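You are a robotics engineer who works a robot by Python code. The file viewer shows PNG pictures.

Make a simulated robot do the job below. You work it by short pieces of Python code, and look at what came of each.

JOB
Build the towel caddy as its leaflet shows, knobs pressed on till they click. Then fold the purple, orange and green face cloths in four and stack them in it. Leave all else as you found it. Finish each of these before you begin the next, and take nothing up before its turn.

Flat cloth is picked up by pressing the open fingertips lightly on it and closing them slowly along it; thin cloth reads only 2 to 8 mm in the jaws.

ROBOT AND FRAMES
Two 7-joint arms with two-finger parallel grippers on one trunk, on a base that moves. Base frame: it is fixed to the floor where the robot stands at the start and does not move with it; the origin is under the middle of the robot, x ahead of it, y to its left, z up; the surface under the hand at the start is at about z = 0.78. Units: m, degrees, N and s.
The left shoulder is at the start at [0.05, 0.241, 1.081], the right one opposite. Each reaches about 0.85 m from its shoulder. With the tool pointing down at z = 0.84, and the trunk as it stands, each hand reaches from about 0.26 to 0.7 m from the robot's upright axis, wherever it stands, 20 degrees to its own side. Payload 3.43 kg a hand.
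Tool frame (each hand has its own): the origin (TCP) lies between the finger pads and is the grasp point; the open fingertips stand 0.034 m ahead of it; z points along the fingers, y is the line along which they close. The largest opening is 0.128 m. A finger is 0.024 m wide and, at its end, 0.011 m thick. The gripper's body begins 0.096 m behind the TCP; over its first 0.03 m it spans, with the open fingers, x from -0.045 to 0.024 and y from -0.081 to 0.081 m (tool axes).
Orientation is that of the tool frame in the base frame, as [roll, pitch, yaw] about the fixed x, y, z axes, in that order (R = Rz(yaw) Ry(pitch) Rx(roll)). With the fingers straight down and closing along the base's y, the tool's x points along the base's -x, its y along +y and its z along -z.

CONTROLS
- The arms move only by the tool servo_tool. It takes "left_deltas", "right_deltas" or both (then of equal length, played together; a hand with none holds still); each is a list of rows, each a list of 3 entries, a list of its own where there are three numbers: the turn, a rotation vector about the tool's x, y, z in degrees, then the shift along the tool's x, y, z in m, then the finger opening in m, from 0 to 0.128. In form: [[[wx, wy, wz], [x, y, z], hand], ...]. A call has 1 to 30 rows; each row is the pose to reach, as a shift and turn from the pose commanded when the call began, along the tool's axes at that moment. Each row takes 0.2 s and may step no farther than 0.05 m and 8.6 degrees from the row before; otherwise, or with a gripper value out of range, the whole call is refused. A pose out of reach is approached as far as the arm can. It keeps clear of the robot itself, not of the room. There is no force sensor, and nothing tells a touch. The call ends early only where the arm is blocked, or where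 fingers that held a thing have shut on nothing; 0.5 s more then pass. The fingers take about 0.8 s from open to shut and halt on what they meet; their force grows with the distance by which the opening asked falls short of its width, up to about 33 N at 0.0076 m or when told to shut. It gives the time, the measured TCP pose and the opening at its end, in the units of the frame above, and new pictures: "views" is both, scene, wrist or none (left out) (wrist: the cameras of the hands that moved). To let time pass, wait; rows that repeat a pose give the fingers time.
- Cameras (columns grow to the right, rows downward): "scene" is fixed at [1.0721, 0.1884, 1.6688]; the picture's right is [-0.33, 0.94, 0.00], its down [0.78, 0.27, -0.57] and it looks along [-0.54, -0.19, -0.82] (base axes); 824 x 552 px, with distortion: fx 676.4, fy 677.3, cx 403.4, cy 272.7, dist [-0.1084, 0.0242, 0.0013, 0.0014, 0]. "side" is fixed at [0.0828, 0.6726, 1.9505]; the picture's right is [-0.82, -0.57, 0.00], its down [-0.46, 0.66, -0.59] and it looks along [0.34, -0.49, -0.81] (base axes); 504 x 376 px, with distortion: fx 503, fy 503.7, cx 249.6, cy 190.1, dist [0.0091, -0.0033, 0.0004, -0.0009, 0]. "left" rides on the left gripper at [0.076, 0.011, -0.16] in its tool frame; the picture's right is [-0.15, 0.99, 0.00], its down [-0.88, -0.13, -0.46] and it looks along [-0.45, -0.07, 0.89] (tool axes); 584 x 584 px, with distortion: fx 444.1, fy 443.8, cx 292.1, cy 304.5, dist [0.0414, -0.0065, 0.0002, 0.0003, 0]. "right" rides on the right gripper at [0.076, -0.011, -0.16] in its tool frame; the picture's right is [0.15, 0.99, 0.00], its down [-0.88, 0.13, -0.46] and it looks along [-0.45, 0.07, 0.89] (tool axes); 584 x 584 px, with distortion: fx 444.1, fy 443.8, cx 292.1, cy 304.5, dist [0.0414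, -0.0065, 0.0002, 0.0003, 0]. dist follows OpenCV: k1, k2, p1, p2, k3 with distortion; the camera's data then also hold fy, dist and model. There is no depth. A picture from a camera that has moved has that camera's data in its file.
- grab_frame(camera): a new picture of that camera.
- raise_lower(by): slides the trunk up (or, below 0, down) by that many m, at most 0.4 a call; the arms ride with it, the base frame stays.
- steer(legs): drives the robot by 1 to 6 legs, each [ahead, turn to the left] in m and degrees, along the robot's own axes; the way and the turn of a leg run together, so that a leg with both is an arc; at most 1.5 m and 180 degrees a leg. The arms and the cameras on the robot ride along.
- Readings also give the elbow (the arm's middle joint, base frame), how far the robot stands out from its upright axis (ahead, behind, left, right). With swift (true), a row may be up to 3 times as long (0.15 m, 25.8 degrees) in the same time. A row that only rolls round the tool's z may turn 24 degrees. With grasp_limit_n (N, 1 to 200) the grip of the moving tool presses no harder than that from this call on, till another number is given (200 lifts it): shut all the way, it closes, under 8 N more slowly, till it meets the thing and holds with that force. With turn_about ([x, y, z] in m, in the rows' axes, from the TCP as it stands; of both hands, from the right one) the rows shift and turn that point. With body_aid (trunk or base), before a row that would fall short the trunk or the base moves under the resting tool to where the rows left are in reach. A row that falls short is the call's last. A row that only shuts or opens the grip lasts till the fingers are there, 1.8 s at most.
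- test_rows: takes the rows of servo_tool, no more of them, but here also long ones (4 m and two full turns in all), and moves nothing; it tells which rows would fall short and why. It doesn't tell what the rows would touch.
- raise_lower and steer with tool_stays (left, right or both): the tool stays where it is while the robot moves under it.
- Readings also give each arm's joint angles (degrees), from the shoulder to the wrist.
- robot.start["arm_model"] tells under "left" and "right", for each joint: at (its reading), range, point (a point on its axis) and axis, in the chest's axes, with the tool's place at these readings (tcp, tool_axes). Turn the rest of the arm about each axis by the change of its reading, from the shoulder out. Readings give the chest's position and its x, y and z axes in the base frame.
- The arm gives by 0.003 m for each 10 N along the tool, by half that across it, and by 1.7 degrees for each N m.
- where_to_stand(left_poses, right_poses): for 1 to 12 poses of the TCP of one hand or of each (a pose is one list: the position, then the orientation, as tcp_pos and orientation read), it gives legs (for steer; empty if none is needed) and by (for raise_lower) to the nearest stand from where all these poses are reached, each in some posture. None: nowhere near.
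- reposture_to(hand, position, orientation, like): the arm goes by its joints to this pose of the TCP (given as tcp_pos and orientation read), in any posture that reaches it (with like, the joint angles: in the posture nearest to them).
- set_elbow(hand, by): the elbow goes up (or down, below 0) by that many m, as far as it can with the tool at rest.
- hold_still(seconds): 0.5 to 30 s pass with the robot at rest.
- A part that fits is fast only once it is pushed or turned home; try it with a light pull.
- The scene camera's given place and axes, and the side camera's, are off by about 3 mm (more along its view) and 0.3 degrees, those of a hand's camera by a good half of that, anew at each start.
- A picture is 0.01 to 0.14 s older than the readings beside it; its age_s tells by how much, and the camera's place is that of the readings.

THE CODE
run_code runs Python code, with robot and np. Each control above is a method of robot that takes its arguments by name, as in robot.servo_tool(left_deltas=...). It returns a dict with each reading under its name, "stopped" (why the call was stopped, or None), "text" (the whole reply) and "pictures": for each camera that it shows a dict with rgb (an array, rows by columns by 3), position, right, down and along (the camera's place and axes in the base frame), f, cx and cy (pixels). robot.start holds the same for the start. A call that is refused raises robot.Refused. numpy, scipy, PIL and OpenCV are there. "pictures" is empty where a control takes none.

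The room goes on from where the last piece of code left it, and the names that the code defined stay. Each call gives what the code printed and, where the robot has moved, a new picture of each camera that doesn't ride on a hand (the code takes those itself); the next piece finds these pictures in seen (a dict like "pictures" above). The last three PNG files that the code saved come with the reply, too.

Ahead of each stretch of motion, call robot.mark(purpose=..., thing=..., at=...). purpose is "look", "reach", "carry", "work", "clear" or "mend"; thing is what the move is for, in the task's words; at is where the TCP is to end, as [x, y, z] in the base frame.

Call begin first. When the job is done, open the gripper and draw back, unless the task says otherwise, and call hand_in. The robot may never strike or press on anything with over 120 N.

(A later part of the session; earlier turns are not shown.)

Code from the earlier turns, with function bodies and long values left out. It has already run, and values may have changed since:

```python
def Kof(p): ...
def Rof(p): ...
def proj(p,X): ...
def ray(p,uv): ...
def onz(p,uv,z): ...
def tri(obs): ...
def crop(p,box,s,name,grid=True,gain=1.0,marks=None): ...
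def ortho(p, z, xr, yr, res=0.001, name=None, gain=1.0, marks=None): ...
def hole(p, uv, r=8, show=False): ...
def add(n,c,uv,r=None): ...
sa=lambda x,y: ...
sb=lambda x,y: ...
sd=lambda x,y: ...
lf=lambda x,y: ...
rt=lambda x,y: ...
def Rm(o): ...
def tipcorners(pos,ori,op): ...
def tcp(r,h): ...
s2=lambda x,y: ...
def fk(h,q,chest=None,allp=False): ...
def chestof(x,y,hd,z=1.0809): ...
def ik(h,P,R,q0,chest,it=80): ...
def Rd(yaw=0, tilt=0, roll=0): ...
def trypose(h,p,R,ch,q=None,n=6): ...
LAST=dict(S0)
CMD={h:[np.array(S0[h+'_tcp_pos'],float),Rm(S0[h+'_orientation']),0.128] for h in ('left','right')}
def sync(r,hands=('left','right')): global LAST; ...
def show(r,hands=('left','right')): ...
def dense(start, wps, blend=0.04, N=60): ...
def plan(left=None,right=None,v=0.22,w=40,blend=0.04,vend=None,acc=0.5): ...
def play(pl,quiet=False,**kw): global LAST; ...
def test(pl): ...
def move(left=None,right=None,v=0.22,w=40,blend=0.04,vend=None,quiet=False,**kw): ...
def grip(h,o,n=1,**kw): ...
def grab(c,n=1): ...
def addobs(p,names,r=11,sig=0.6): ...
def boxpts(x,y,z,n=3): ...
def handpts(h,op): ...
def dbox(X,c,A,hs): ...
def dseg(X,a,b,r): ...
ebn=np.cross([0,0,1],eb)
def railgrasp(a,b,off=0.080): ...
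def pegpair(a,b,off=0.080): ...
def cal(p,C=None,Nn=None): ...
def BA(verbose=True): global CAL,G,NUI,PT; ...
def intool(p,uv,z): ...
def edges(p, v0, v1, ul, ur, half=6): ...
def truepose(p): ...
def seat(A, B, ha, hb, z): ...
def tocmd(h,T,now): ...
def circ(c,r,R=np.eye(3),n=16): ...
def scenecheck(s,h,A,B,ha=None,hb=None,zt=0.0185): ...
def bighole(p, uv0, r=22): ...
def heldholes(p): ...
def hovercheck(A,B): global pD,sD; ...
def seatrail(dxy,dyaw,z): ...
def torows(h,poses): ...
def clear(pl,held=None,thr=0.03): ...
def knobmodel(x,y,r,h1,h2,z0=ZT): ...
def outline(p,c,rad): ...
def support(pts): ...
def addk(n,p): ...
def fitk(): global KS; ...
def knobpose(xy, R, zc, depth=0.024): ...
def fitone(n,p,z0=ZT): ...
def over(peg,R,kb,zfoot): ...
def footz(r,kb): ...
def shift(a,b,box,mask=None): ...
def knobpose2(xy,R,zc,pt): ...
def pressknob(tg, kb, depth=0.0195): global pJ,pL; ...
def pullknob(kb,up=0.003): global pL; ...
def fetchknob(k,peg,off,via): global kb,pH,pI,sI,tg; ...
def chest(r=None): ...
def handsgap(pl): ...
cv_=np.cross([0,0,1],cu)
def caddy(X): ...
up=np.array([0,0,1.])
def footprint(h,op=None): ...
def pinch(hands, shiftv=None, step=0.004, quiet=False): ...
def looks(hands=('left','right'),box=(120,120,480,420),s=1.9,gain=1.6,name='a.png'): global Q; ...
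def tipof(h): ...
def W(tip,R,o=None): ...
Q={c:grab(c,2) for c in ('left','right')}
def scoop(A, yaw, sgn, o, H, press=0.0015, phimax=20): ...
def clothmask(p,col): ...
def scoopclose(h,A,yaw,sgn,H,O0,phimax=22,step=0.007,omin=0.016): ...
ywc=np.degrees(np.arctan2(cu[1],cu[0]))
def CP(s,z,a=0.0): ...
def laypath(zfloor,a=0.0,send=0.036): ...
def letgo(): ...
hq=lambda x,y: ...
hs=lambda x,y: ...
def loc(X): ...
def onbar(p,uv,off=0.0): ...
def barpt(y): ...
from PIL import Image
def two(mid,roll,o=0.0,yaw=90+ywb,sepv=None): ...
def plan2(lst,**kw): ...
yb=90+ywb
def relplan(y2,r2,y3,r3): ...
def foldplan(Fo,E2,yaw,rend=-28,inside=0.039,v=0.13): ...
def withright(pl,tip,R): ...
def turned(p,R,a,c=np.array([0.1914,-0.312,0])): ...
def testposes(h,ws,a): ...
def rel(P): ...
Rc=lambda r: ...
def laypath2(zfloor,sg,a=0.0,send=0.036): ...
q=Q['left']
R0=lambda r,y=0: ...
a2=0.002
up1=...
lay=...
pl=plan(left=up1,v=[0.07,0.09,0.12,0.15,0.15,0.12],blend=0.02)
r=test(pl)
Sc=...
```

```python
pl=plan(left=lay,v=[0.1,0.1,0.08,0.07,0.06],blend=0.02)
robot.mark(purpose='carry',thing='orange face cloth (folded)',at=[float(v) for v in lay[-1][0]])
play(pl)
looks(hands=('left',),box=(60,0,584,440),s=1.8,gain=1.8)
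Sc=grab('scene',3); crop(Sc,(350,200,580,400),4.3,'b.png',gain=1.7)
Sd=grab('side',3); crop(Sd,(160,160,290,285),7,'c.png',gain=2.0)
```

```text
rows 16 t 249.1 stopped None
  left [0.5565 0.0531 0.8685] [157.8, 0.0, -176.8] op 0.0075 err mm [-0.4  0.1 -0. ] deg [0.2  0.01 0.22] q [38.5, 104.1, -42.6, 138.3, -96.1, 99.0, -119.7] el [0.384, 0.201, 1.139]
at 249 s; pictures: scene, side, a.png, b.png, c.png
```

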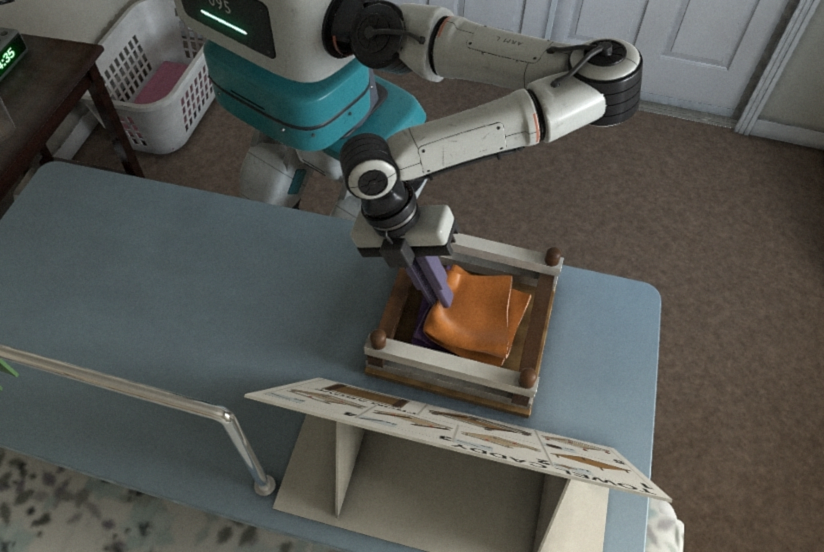

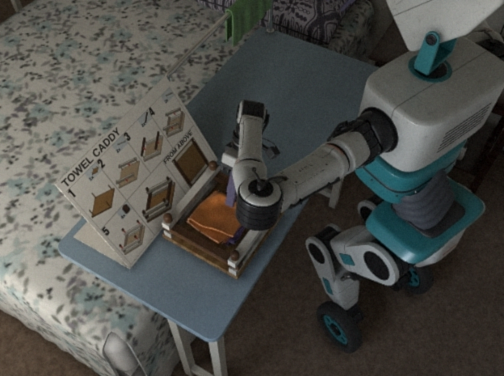

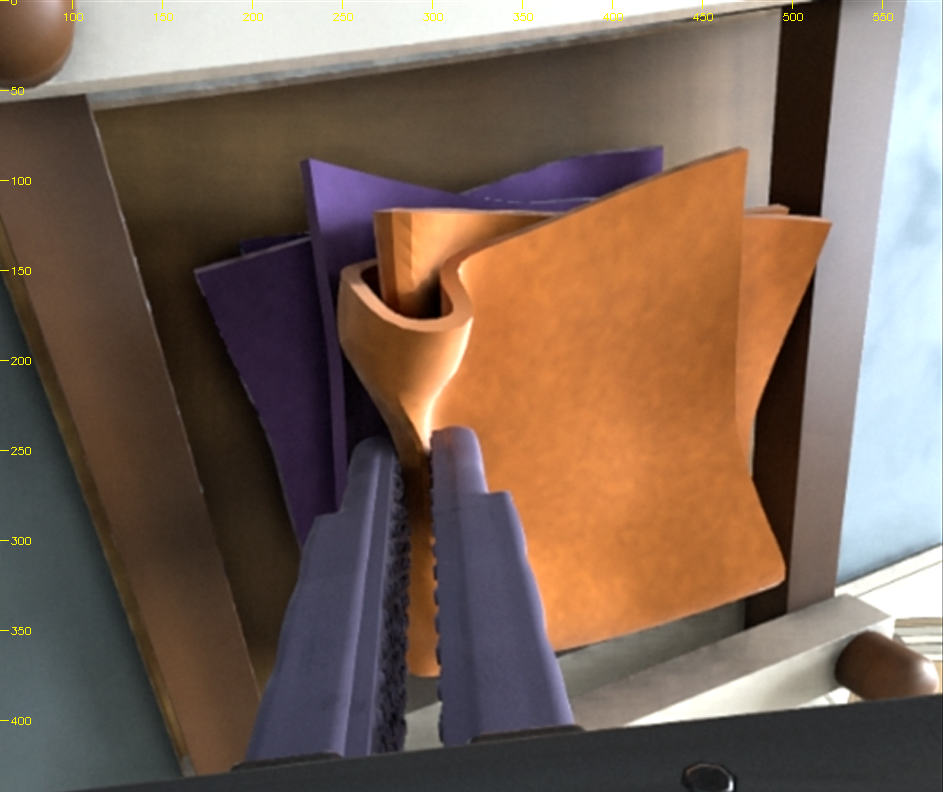

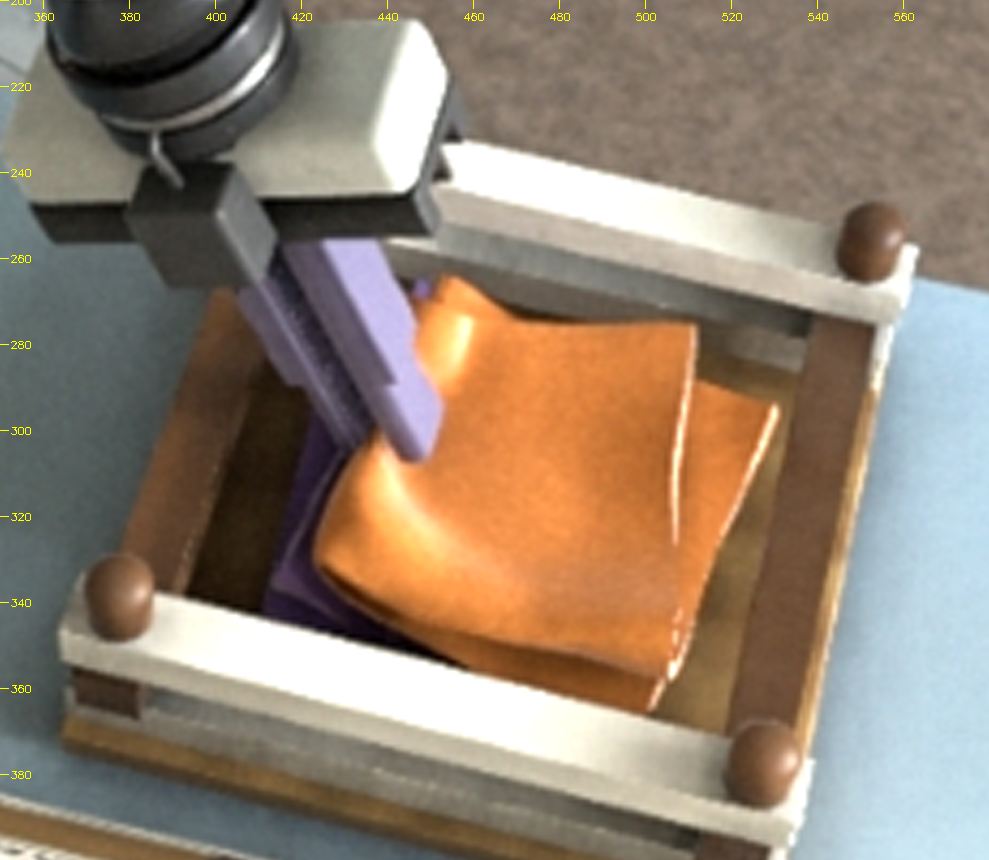

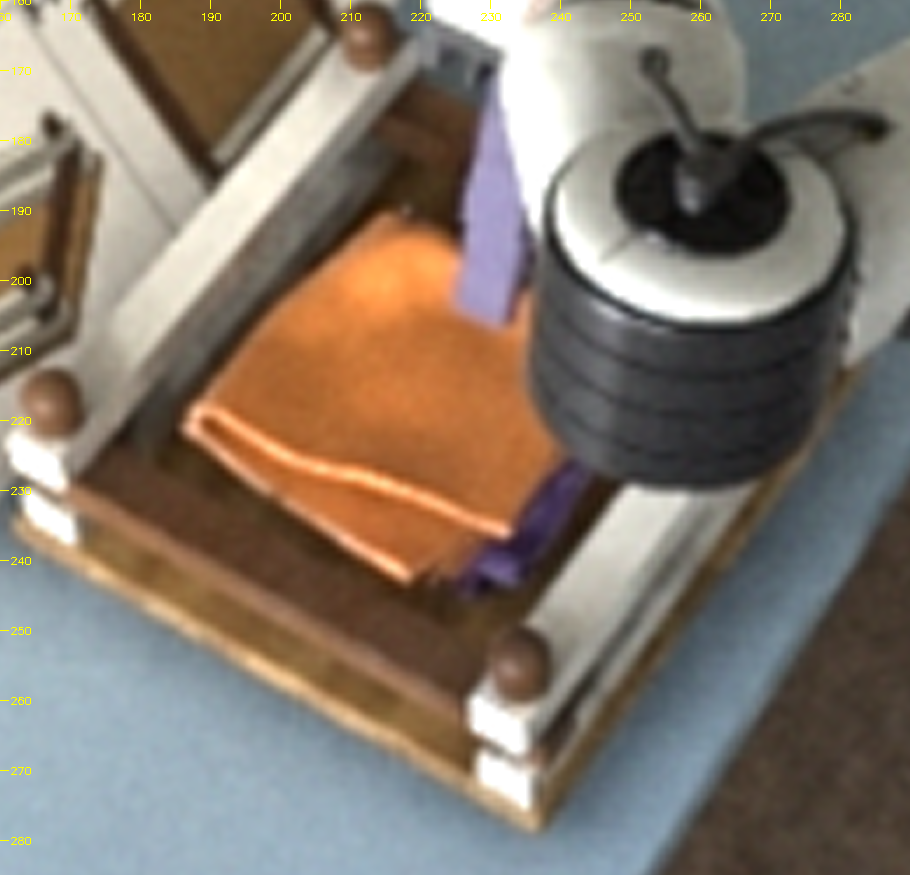

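```python
q=Q['left']
for n,a,b,c in (('top corner',(474,83),(511,275.5),(233,236)),('2nd corner',(521,123),(530.5,294),(218.5,242.5)),('far left top',(495,320),(507,357),(188,219))):
    P,e=tri([(q,a),(Sc,b),(Sd,c)]); print(n,rel(P),e)
for z in (0.82,0.83): print('3rd',rel(np.ravel(onz(q,(497,115),z))))
print('purple bottom corners',rel(np.ravel(onz(q,(168,151),0.803))),rel(np.ravel(onz(q,(194,133),0.798))),'top',rel(np.ravel(onz(q,(229,88),0.815))))
crop(q,(380,40,560,220),5,'a.png',gain=1.8)
```

```text
top corner [ 0.052  -0.0582  0.8513] [0.0024, 0.002, 0.0023]
2nd corner [ 0.0853 -0.0363  0.8471] [0.0027, 0.0023, 0.0027]
far left top [0.0726 0.0704 0.8489] [0.0041, 0.0032, 0.0044]
3rd [ 0.0937 -0.0396  0.82  ]
3rd [ 0.0839 -0.0413  0.83  ]
purple bottom corners [-0.0771 -0.0524  0.803 ] [-0.063  -0.0574  0.798 ] top [-0.0471 -0.0733  0.815 ]
at 249 s; pictures: a.png
```

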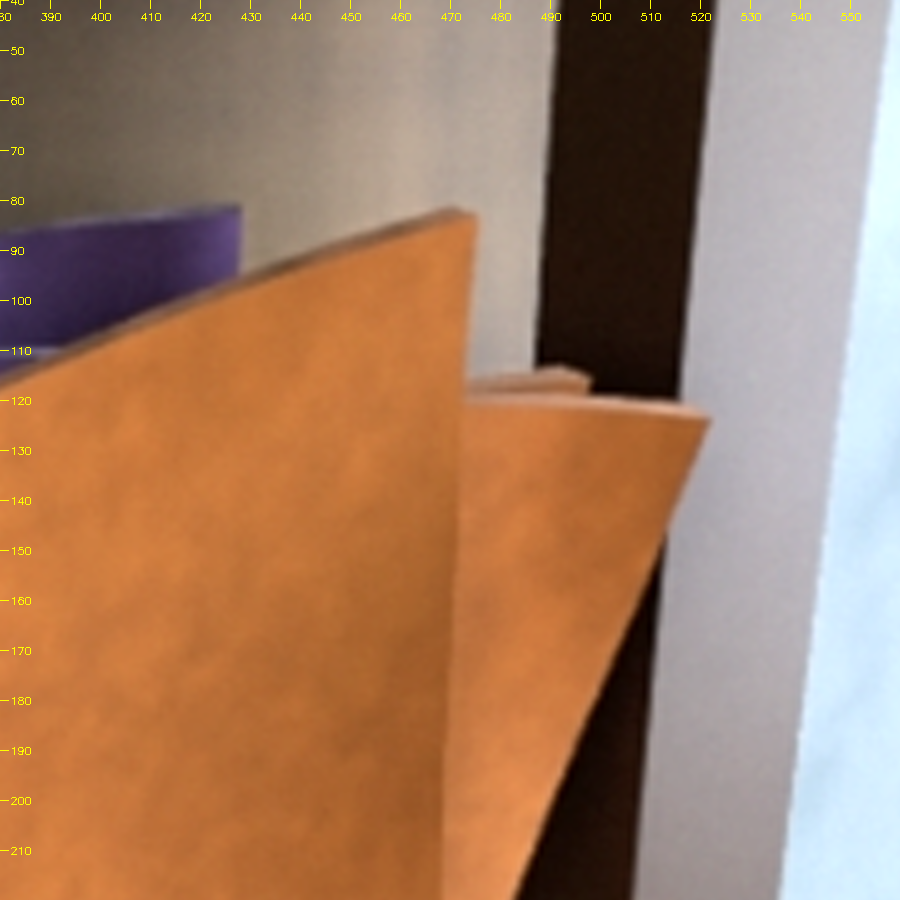

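```python
t0=tipof('left'); R=CMD['left'][1]
wp=[W(t0+up*0.004-cv_*0.004,R0(18),0.032),W(t0+up*0.025-cv_*0.012,R0(10),0.04),W(t0+up*0.085+cv_*0.005,R0(0),0.04)]
robot.mark(purpose='clear',thing='orange face cloth',at=[float(v) for v in wp[-1][0]])
pl=plan(left=wp,v=[0.04,0.06,0.13],blend=0.01); pl['left']=[(p,R,max(o,0.024)) for p,R,o in pl['left']]; r=test(pl); clear(pl)
if 'every' in r['text']:
    grip('left',0.024,1,quiet=True); play(pl)
    looks(hands=('left',),box=(60,0,584,440),s=1.8,gain=1.8)
    Sc=grab('scene',3); crop(Sc,(350,200,580,400),4.3,'b.png',gain=1.7)
    Sd=grab('side',3); crop(Sd,(160,160,290,285),7,'c.png',gain=2.0)
```

```text
rows 6 every row is in reach
left clearances {('fing', 'caddy'): (0.019, 2)}
rows 6 t 251.3 stopped None
  left [0.5557 0.0708 0.9562] [-179.9, 0.3, -176.9] op 0.0396 err mm [-0.3  0.1  0.2] deg [-0.08 -0.3   0.12] q [55.6, 123.4, -46.0, 125.9, -67.2, 90.2, -148.9] el [0.281, 0.195, 1.182]
at 251 s; pictures: scene, side, a.png, b.png, c.png
```

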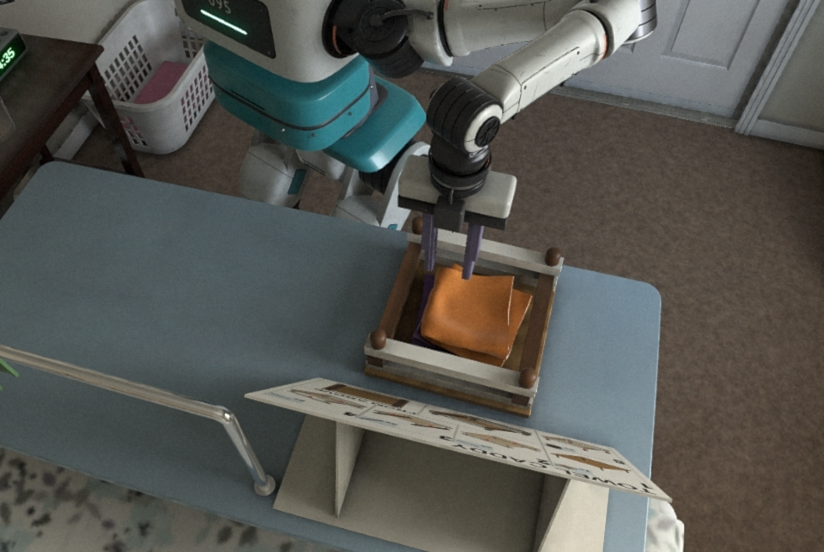

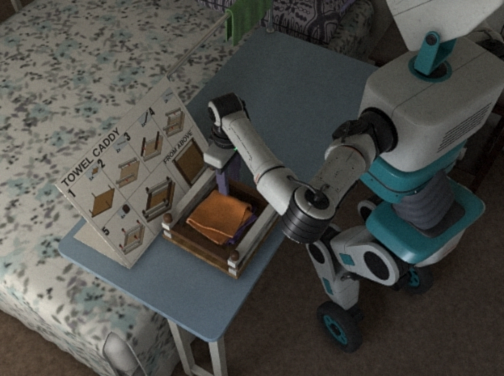

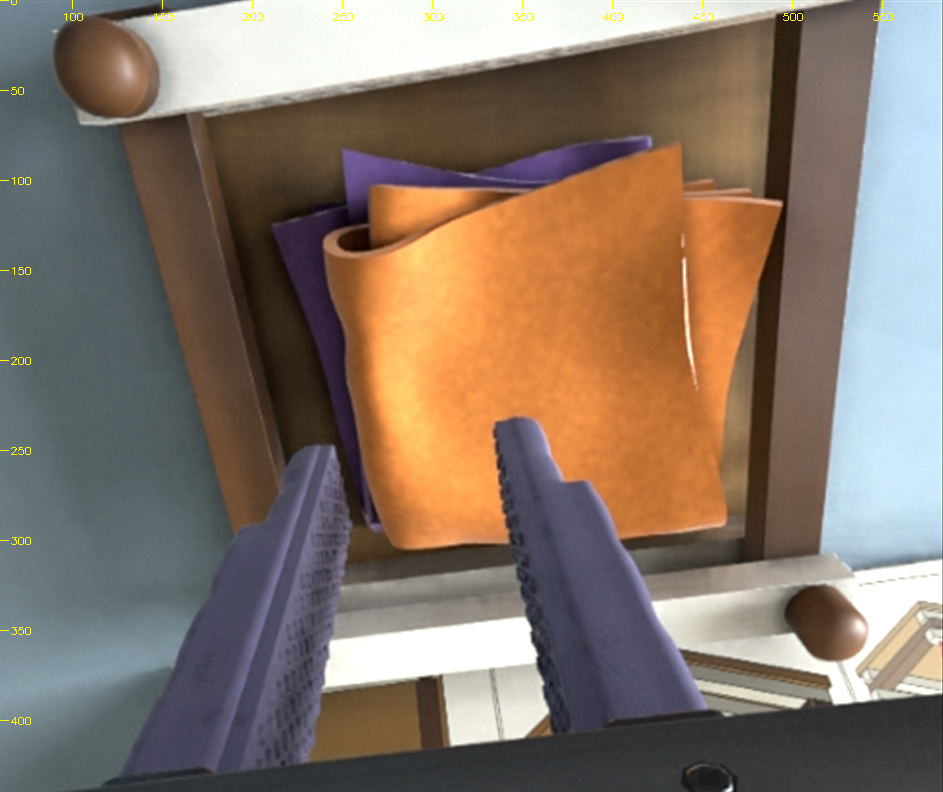

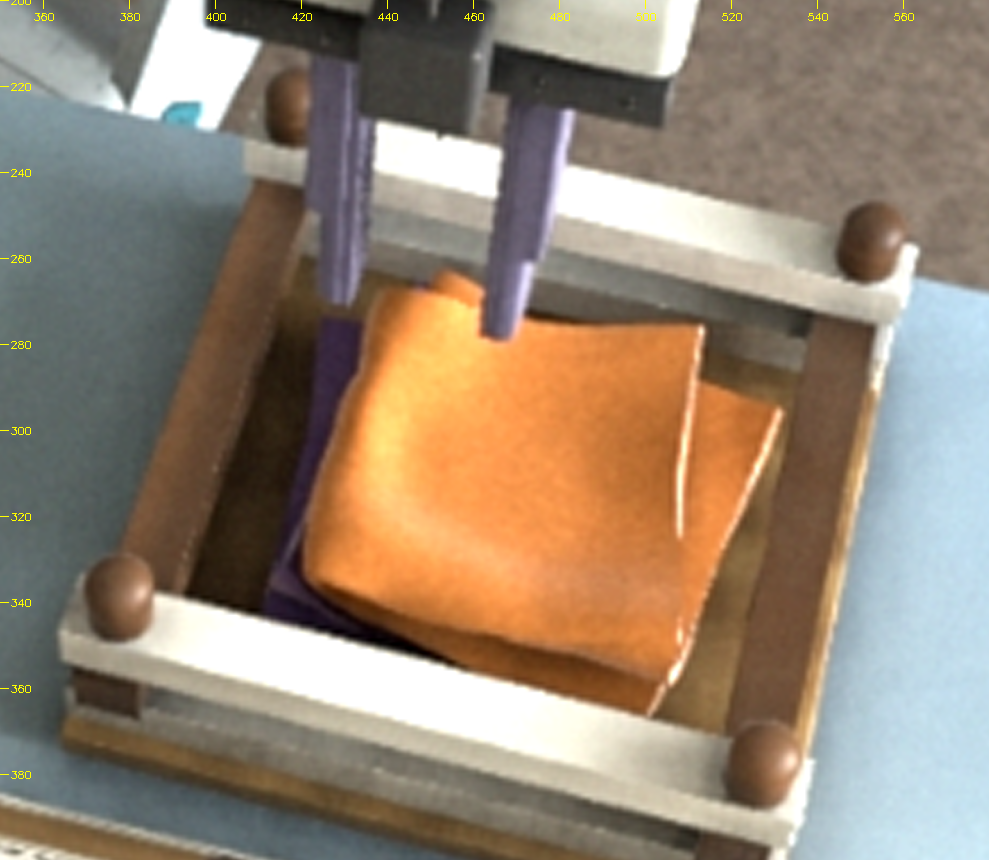

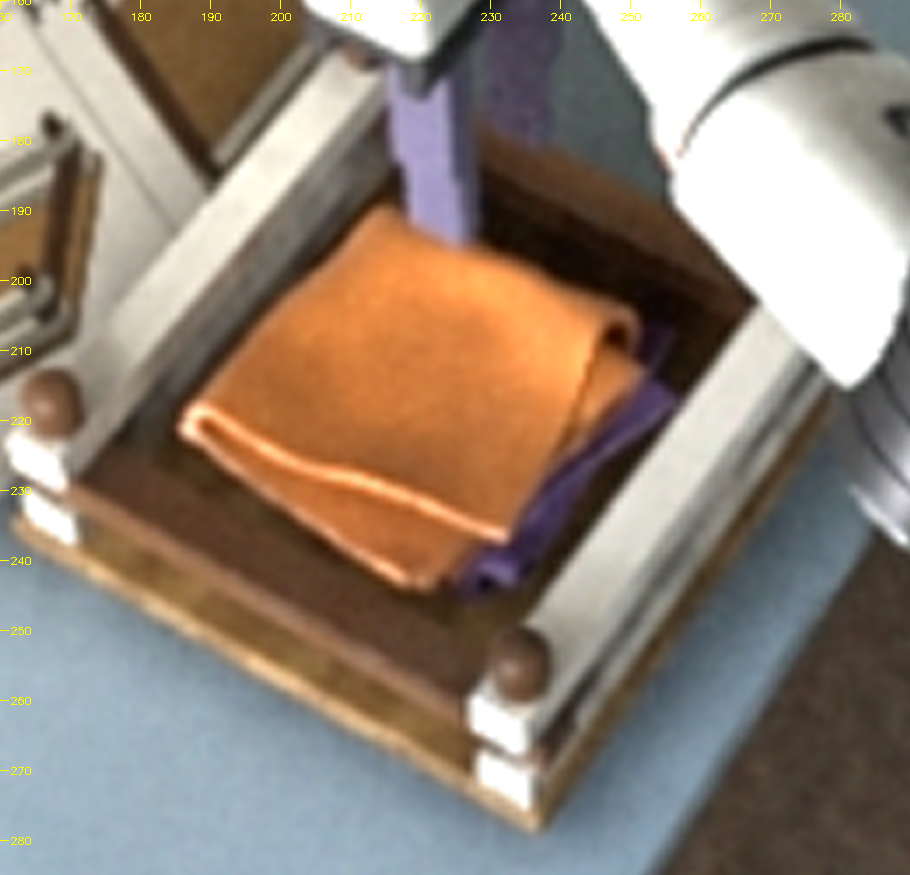

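```python
qr=grab('right',2); Sd=grab('side',3)
ys=np.arange(-0.40,-0.69,-0.02); pts=np.array([barpt(y) for y in ys])
crop(qr,(0,0,584,584),1.6,'a.png',gain=1.4,marks=proj(qr,pts))
crop(Sd,(200,0,300,60),9,'c.png',gain=1.8,marks=proj(Sd,pts))
print(np.c_[ys,proj(qr,pts),proj(Sd,pts)])
```

```text
[[  -0.4     -69.6286  426.8813  229.9609   16.0895]
 [  -0.42    -71.9606  410.1822  233.3771   12.7173]
 [  -0.44    -74.4575  392.5519  236.7487    9.3888]
 [  -0.46    -77.1378  373.9048  240.0766    6.1032]
 [  -0.48    -80.0228  354.1437  243.3616    2.8596]
 [  -0.5     -83.137   333.1579  246.6047   -0.3428]
 [  -0.52    -86.5086  310.8203  249.8065   -3.5048]
 [  -0.54    -90.1702  286.9844  252.9679   -6.6271]
 [  -0.56    -94.1594  261.4804  256.0897   -9.7105]
 [  -0.58    -98.5197  234.1108  259.1725  -12.7557]
 [  -0.6    -103.3016  204.644   262.2172  -15.7635]
 [  -0.62   -108.563   172.8077  265.2245  -18.7345]
 [  -0.64   -114.3705  138.28    268.195   -21.6694]
 [  -0.66   -120.7994  100.6795  271.1295  -24.5689]
 [  -0.68   -127.9341   59.5529  274.0285  -27.4335]]
at 251 s; pictures: a.png, c.png
```

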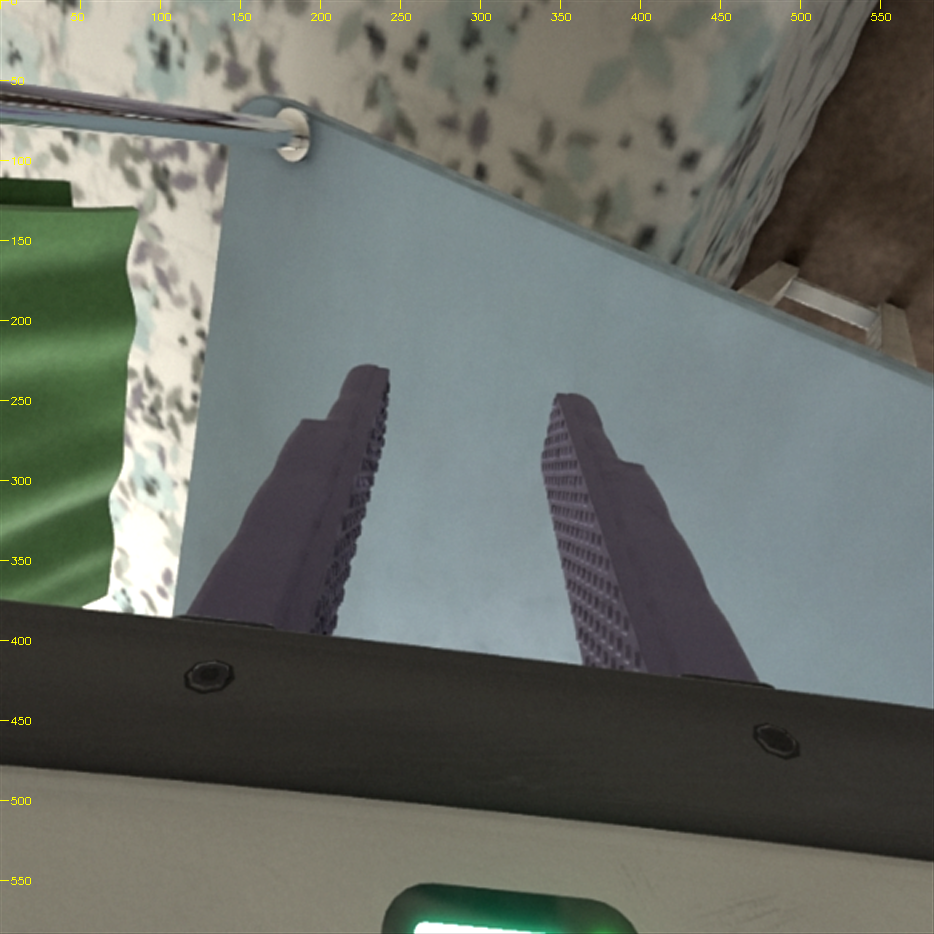

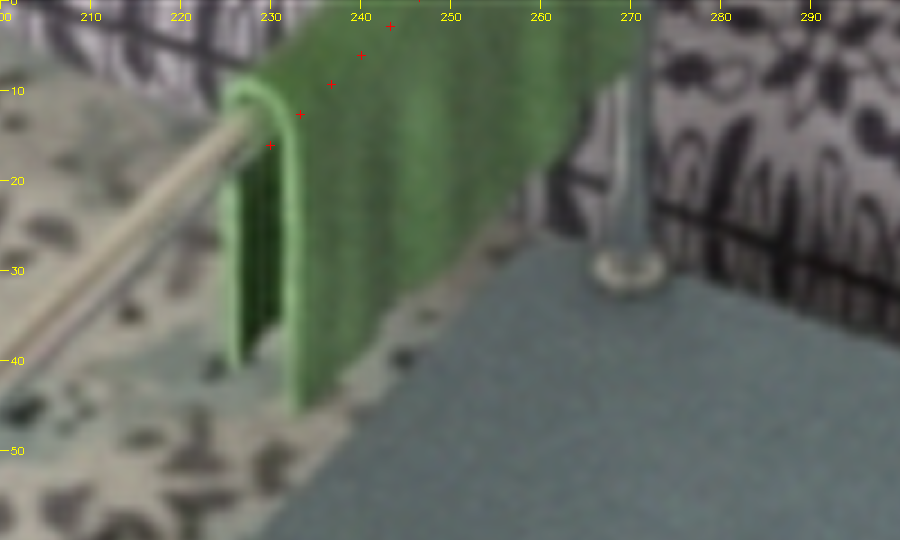

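```python
print(ebn)
for off in (0.012,):
    s=np.sign(ebn[0])
    print('near R',onbar(qr,(86,129),-s*off),'far R',onbar(qr,(44,113),s*off))
    print('near L',onbar(Sd,(233.3,45.5),-s*off),'far L',onbar(Sd,(226,41),s*off),'top L',onbar(Sd,(227,9),0))
for uv in ((79,165),(84,200),(78,270),(69,310),(67,372)): print(onbar(qr,uv,-s*0.012))
```

```text
[ 0.9974  0.0724 -0.    ]
near R [ 0.9026 -0.6497  0.8999] far R [ 0.9267 -0.6506  0.9165]
near L [ 0.8841 -0.3958  0.9187] far L [ 0.9077 -0.3889  0.9302] top L [ 0.8954 -0.3852  1.0532]
[ 0.9005 -0.6216  0.9044]
[ 0.8983 -0.5907  0.8975]
[ 0.8933 -0.5215  0.8986]
[ 0.8902 -0.4786  0.9055]
[ 0.8842 -0.3959  0.9026]
at 251 s; pictures: none, as the robot has not moved
```

```python
gL,gR=barpt(-0.431),barpt(-0.620); sepg=np.linalg.norm(gL-gR)
def twoy(mid,yaw,roll,o=0.0):
    e=np.array([np.cos(np.radians(yaw)),np.sin(np.radians(yaw)),0]); return two(mid,roll,o,yaw,e*sepg)
def tseq(lst):
    out=[]
    for k,h in enumerate(('left','right')):
        out.append(torows(h,[(w[k][0],w[k][1],0.02) for w in lst]))
    return robot.test_rows(left_deltas=out[0],right_deltas=out[1])['text'][:330]
gm=(gL+gR)/2
pre=[(W((0.60,-0.10,1.0),Rd(40,0,-10)),W((0.70,-0.68,1.0),Rd(100,0,-30))),(W((0.72,-0.3,1.06),Rd(80,0,-28)),W((0.8,-0.65,1.05),Rd(96,0,-33)))]
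for rb in (-45,-38,-32):
    axg=Rd(yb,0,rb)[:,2]
    print(rb,tseq(pre+[twoy(gm-axg*0.05,yb,rb),twoy(gm+axg*0.005,yb,rb)]))
for (x,y,yw,rl) in ((0.65,-0.32,80,-38),(0.66,-0.32,84,-36),(0.64,-0.33,80,-36),(0.65,-0.33,78,-40)):
    e2=np.array([np.cos(np.radians(yw)),np.sin(np.radians(yw)),0]); e1=np.array([e2[1],-e2[0],0]); m=np.array([x,y,0])
    seq=pre+[twoy(gm,yb,-40),twoy((0.79,-0.45,1.05),90,-38),twoy(m+e1*0.135+up*0.925,yw,-32),twoy(m+e1*0.04+up*0.826,yw,rl+3),twoy(m+up*0.799,yw,rl),twoy(m-e1*0.022+up*0.823,yw,rl+3),twoy(m-e1*0.0+up*0.87,yw+20,-20)]
    c=m+e1*0.048
    fold=[W(c+e2*0.10+up*0.785,Rd(yw+90,0,15)),W(c+up*0.865,Rd(yw+90,0,-4)),W(c-e2*0.09+up*0.806,Rd(yw+90,0,-28)),W(c-e2*0.145+up*0.812,Rd(yw+90,0,-15))]
    rp=W((0.66,-0.72,1.0),Rd(100,0,-25))
    print((x,y,yw,rl),tseq(seq+[(f,rp) for f in fold]))
```

```text
-45 left hand would fall short: row 3, 4 (row 3: joint 2 at its end (1 is at the shoulder); short by 0.15 m and 17.0 degrees; another posture of the arm reaches the last pose; with body_aid the robot looks for a place from which the rows are in reach)
-38 left hand would fall short: row 3, 4 (row 3: joint 2 at its end (1 is at the shoulder); short by 0.157 m and 14.0 degrees; another posture of the arm reaches the last pose; with body_aid the robot looks for a place from which the rows are in reach)
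-32 left hand would fall short: row 3, 4 (row 3: joint 2 at its end (1 is at the shoulder); short by 0.162 m and 12.0 degrees; another posture of the arm reaches the last pose; with body_aid the robot looks for a place from which the rows are in reach)
right hand would fall short: row 3, 4 (row 3: joint 4 at its end (1 is at the sho
(0.65, -0.32, 80, -38) left hand would fall short: row 3, 4, 8, 9, 11, 12, 13 (row 3: joint 2 at its end (1 is at the shoulder); short by 0.172 m and 14.0 degrees; another posture of the arm reaches the last pose; with body_aid the robot looks for a place from which the rows are in reach)
(0.66, -0.32, 84, -36) left hand would fall short: row 3, 4, 8, 11, 12, 13 (row 3: joint 2 at its end (1 is at the shoulder); short by 0.172 m and 14.0 degrees; another posture of the arm reaches the last pose; with body_aid the robot looks for a place from which the rows are in reach)
(0.64, -0.33, 80, -36) left hand would fall short: row 3, 4, 8, 11, 12, 13 (row 3: joint 2 at its end (1 is at the shoulder); short by 0.172 m and 14.0 degrees; another posture of the arm reaches the last pose; with body_aid the robot looks for a place from which the rows are in reach)
(0.65, -0.33, 78, -40) left hand would fall short: row 3, 4, 5, 8, 9, 11, 12, 13 (row 3: joint 2 at its end (1 is at the shoulder); short by 0.172 m and 14.0 degrees; another posture of the arm reaches the last pose; with body_aid the robot looks for a place from which the rows are in reach)
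at 251 s; pictures: scene, side
```

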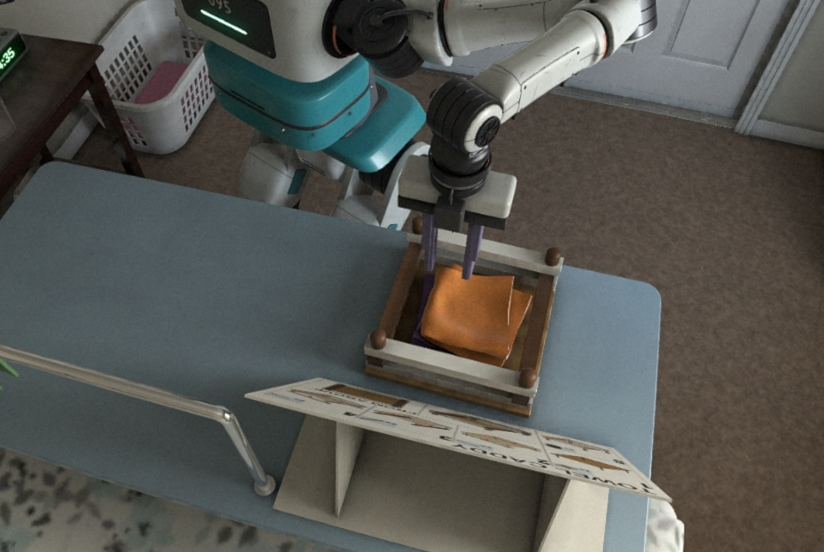

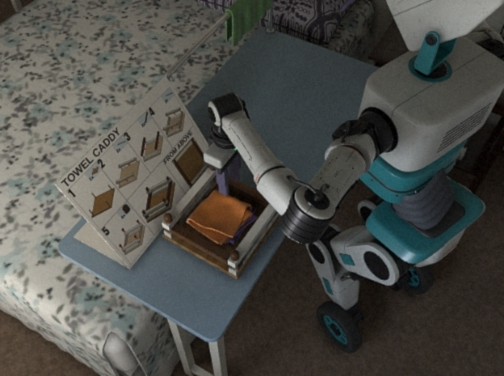

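```python
RG=Rd(yb,0,-42); axg=RG[:,2]
goalL=W(gL-axg*0.05,RG,0.048); goalR=W(gR-axg*0.05,RG,0.048)
for name,via in (('direct',[W((0.60,-0.12,0.97),Rd(35,0,-10),0.045)]),('low',[W((0.60,-0.10,0.93),Rd(25,0,10),0.045),W((0.70,-0.30,0.92),Rd(60,0,-15),0.045)]),('lean',[W((0.62,-0.08,0.96),Rd(25,15,15),0.045),W((0.72,-0.28,0.98),Rd(65,10,-30),0.045)]),('far',[W((0.68,-0.08,0.96),Rd(30,25,0),0.045),W((0.77,-0.25,1.0),Rd(70,10,-40),0.045)])):
    pl=plan(left=via+[goalL]); print(name,end=' '); test(pl)
ch=chest(); q0=np.array(LAST['left_joint angles'],float)
qg,e,el=ik('left',goalL[0],goalL[1],[115,25,-100,80,-100,75,-10],ch); print(qg.round(1),e,el)
```

```text
direct rows 16 left hand would fall short: row 13, 14, 15, 16 (row 13: joint 1, 2 at its end (1 is at the shoulder); short by 0.033 m and 5.0 degrees; another posture of the arm reaches the last pose; with body_aid the robot looks for a place from which the rows are in reach)
low rows 17 left hand would fall short: row 13, 14, 15, 16, 17 (row 13: joint 1, 2 at its end (1 is at the shoulder); short by 0.016 m and 3.0 degrees; another posture of the arm reaches the last pose; with body_aid the robot looks for a place from which the rows are in reach)
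lean rows 18 left hand would fall short: row 14, 15, 16, 17, 18 (row 14: joint 1, 2 at its end (1 is at the shoulder); short by 0.007 m and 1.0 degrees; another posture of the arm reaches the last pose; with body_aid the robot looks for a place from which the rows are in reach)
far rows 18 left hand would fall short: row 15, 16, 17, 18 (row 15: joint 1, 2 at its end (1 is at the shoulder); short by 0.028 m and 3.0 degrees; another posture of the arm reaches the last pose; with body_aid the robot looks for a place from which the rows are in reach)
[ 118.4    6.7 -103.4   63.5 -101.5   84.7  -12.7] 4.761701476364829e-05 [ 0.5805 -0.1666  1.2248]
at 251 s; pictures: scene, side
```

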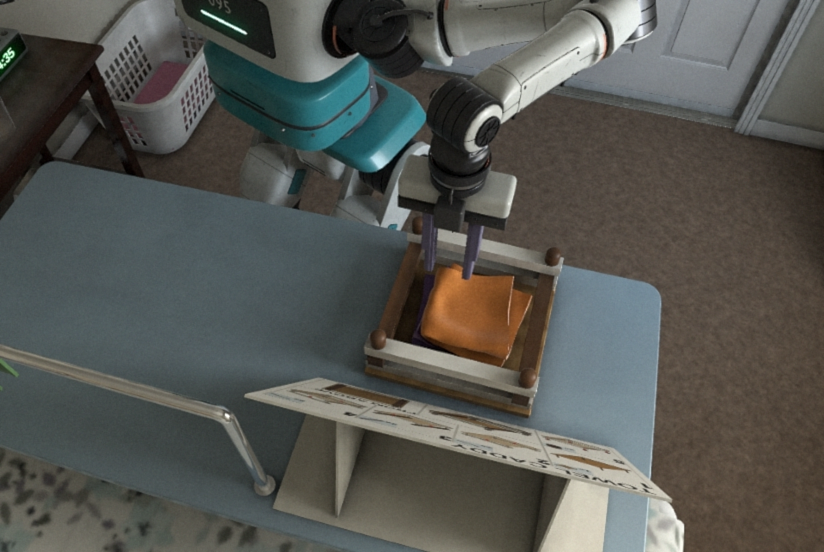

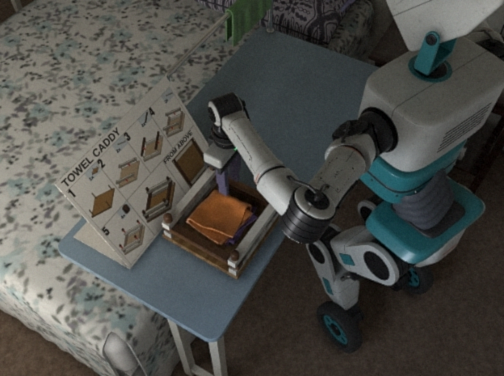

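```python
def jointpath(h,q0,q1,o=0.04,n=16):
    return [fk(h,q0+(q1-q0)*s,ch)[:2]+(o,) for s in np.linspace(0,1,n+1)[1:]]
midL=W(gL-axg*0.13+np.array([0,0.02,-0.03]),RG)
for goal,like in ((midL,[108,25,-92,85,-90,90,-10]),(goalL,[110,10,-92,65,-90,88,-10])):
    qg,e,el=ik('left',goal[0],goal[1],like,ch); print(goal[0],qg.round(1),e,el)
    jp=jointpath('left',q0,qg)
    print(np.array([p+R[:,2]*0.034 for p,R,o in jp]).round(3)[::2]); clear({'left':jp},thr=0.1); handsgap({'left':jp})
```

```text
[ 0.7893 -0.4189  1.1119] [ 121.    11.6  -96.    76.2 -102.7   93.9   -7.1] 2.8701016723970324e-05 [ 0.5792 -0.1386  1.2376]
[[ 0.584  0.054  0.912]
 [ 0.64   0.01   0.898]
 [ 0.693 -0.047  0.894]
 [ 0.738 -0.114  0.903]
 [ 0.774 -0.186  0.925]
 [ 0.799 -0.257  0.958]
 [ 0.813 -0.325  1.002]
 [ 0.815 -0.388  1.056]]
left clearances {('fing', 'leaf'): (0.035, 5), ('fing', 'cloths'): (0.03, 13), ('fing', 'posts'): (0.04, 13), ('fing', 'caddy'): (0.009, 3), ('body', 'leaf'): (0.054, 6), ('body', 'cloths'): (0.028, 8), ('body', 'posts'): (0.043, 8)}
gap between hands (0.115, 15)
[ 0.8427 -0.4351  1.0824] [ 116.5    7.1  -99.9   63.5 -104.7   86.7  -13.1] 3.097298879145431e-06 [ 0.585  -0.1661  1.2164]
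[[ 0.588  0.056  0.91 ]
 [ 0.651  0.013  0.891]
 [ 0.71  -0.045  0.881]
 [ 0.761 -0.113  0.882]
 [ 0.803 -0.188  0.896]
 [ 0.834 -0.263  0.922]
 [ 0.856 -0.334  0.964]
 [ 0.866 -0.401  1.022]]
left clearances {('fing', 'leaf'): (0.012, 6), ('fing', 'cloths'): (0.0, 11), ('fing', 'posts'): (-0.004, 14), ('fing', 'table'): (0.09, 5), ('fing', 'caddy'): (-0.001, 3), ('body', 'leaf'): (0.025, 6), ('body', 'cloths'): (0.0, 7), ('body', 'posts'): (-0.001, 8), ('wrist', 'leaf'): (0.071, 7), ('wrist', 'cloths'): (0.07, 8), ('wrist', 'posts'): (0.084, 7)}
gap between hands (0.104, 15)
at 251 s; pictures: none, as the robot has not moved
```

```python
robot.mark(purpose='reach',thing='green face cloth',at=[float(v) for v in (gL+gR)/2-axg*0.03])
r=robot.set_elbow(hand='left',by=-0.14); print(r['text'][:420]); sync(r)
viaL=[W((0.60,-0.12,0.99),Rd(35,0,-10),0.045),W((0.74,-0.32,1.06),Rd(75,0,-32),0.048),goalL]
viaR=[W((0.70,-0.68,1.0),Rd(103,0,-30),0.048),W((0.79,-0.65,1.05),Rd(98,0,-37),0.048),goalR]
pl=plan(viaL,viaR); test(pl); clear(pl); handsgap(pl)
```

```text
t: 253.0
left_tcp_pos: [0.5566, 0.0708, 0.9562]
left_orientation: [-179.9, -0.2, -177.0]
left_opening: 0.0396
left_joint angles: [105.7, 109.8, -77.6, 125.3, -77.8, 115.2, -141.1]
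left_elbow: [0.327, 0.213, 1.061]
left hand out of reach, approached as far as the arm can: row 1
right_tcp_pos: [0.6642, -0.6954, 1.0098]
right_orientation: [-152.1, -0.1, -75.3]
right_opening: 0.0462
right_joint angles: [81.6, 43.7, -51.6
rows 16 every row is in reach
left clearances {('fing', 'cloths'): (0.028, 15)}
right clearances {('fing', 'cloths'): (0.028, 15)}
gap between hands (0.031, 15)
at 253 s; pictures: scene, side
```

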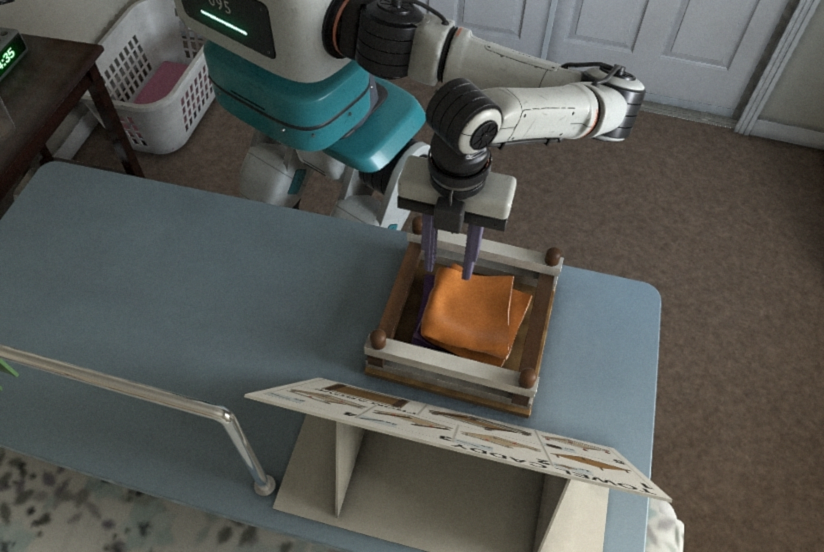

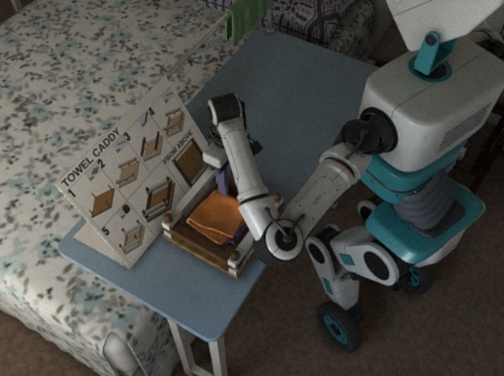

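```python
pre=[(viaL[0],viaR[0]),(viaL[1],viaR[1])]
for rb in (-42,-38,-35):
    a_=Rd(yb,0,rb)[:,2]
    print(rb,tseq(pre+[twoy(gm-a_*0.05,yb,rb),twoy(gm+a_*0.005,yb,rb)]))
for (x,y,yw,rl) in ((0.65,-0.32,80,-38),(0.66,-0.32,84,-36),(0.64,-0.33,80,-36),(0.66,-0.32,78,-40),(0.67,-0.32,80,-38)):
    e2=np.array([np.cos(np.radians(yw)),np.sin(np.radians(yw)),0]); e1=np.array([e2[1],-e2[0],0]); m=np.array([x,y,0])
    seq=pre+[twoy(gm,yb,-42),twoy((0.79,-0.45,1.05),90,-38),twoy(m+e1*0.12+up*0.925,yw,-32),twoy(m+e1*0.04+up*0.826,yw,rl+3),twoy(m+up*0.799,yw,rl),twoy(m-e1*0.02+up*0.825,yw,rl+3),twoy(m-e1*0.0+up*0.87,yw+20,-20)]
    c=m+e1*0.048
    fold=[W(c+e2*0.10+up*0.785,Rd(yw+90,0,15)),W(c+up*0.865,Rd(yw+90,0,-4)),W(c-e2*0.09+up*0.806,Rd(yw+90,0,-28)),W(c-e2*0.145+up*0.812,Rd(yw+90,0,-15))]
    rp=W((0.62,-0.74,1.0),Rd(100,0,-20))
    print((x,y,yw,rl),tseq(seq+[(f,rp) for f in fold]))
```

```text
-42 every row is in reach
-38 every row is in reach
-35 right hand would fall short: row 4 (row 4: the arm is stretched; short by 0.033 m and 0.0 degrees; the last pose is in reach with the trunk moved by 0.05 m; with body_aid the robot looks for a place from which the rows are in reach)
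(0.65, -0.32, 80, -38) left hand would fall short: row 7, 8, 9 (row 7: joint 4 at its end (1 is at the shoulder); short by 0.003 m and 0.0 degrees; another posture of the arm reaches the last pose; with body_aid the robot looks for a place from which the rows are in reach)
(0.66, -0.32, 84, -36) left hand would fall short: row 8 (row 8: joint 4 at its end (1 is at the shoulder); short by 0.012 m and 1.0 degrees; another posture of the arm reaches the last pose; with body_aid the robot looks for a place from which the rows are in reach)
(0.64, -0.33, 80, -36) left hand would fall short: row 8 (row 8: joint 4 at its end (1 is at the shoulder); short by 0.034 m and 3.0 degrees; another posture of the arm reaches the last pose; with body_aid the robot looks for a place from which the rows are in reach)
(0.66, -0.32, 78, -40) left hand would fall short: row 8 (row 8: joint 4 at its end (1 is at the shoulder); short by 0.028 m and 2.0 degrees; another posture of the arm reaches the last pose; with body_aid the robot looks for a place from which the rows are in reach)
(0.67, -0.32, 80, -38) every row is in reach
at 253 s; pictures: scene, side
```

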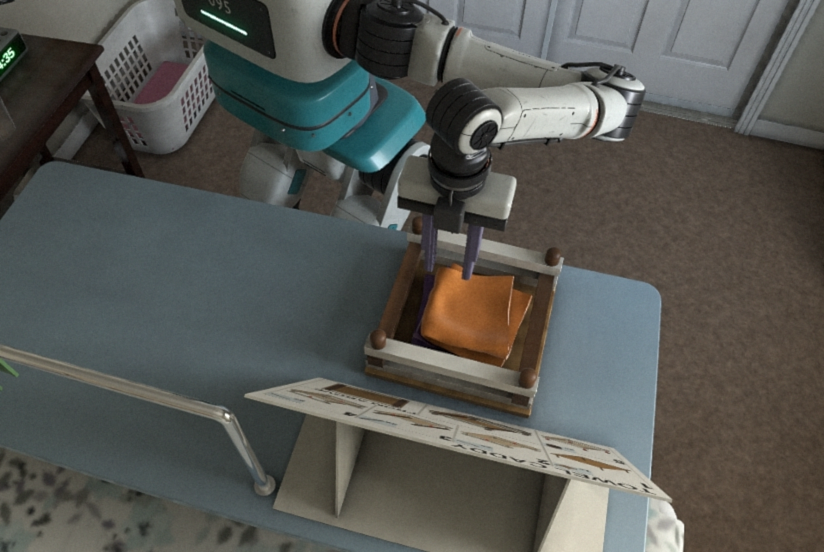

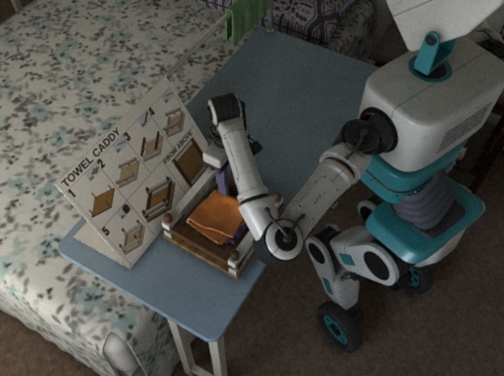

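```python
RG=Rd(yb,0,-41); axg=RG[:,2]
viaL[-1]=W(gL-axg*0.045,RG,0.048); viaR[-1]=W(gR-axg*0.045,RG,0.048)
pl=plan(viaL,viaR); r=test(pl); clear(pl); handsgap(pl)
if 'every' in r['text']:
    play(pl)
    Q={h:grab(h,2) for h in ('left','right')}
    ims=[]
    for h,ys in (('left',np.arange(-0.36,-0.46,-0.01)),('right',np.arange(-0.60,-0.69,-0.01))):
        m=proj(Q[h],np.array([barpt(y) for y in ys]))
        ims.append(crop(Q[h],(180,80,480,400),2.3,None,gain=1.3,marks=m))
    Image.fromarray(np.hstack(ims)).save('a.png')
```

```text
rows 16 every row is in reach
left clearances {('fing', 'cloths'): (0.025, 15)}
right clearances {('fing', 'cloths'): (0.024, 14)}
gap between hands (0.031, 15)
rows 16 t 256.7 stopped None
  left [ 0.8458 -0.4355  1.0789] [-138.8, 0.4, -85.7] op 0.0477 err mm [-1.2 -0.7 -0.7] deg [ 0.41 -0.17  0.15] q [107.5, 6.7, -84.4, 61.6, -118.6, 94.8, -17.6] el [0.6, -0.173, 1.176]
  right [ 0.8606 -0.6236  1.0795] [-139.4, 0.0, -85.8] op 0.0462 err mm [-0.2  0.2 -0.1] deg [-0.03  0.4   0.05] q [96.3, 9.5, -57.7, 45.4, -117.0, 77.7, 99.2] el [0.442, -0.683, 1.125]
at 257 s; pictures: scene, side, a.png
```

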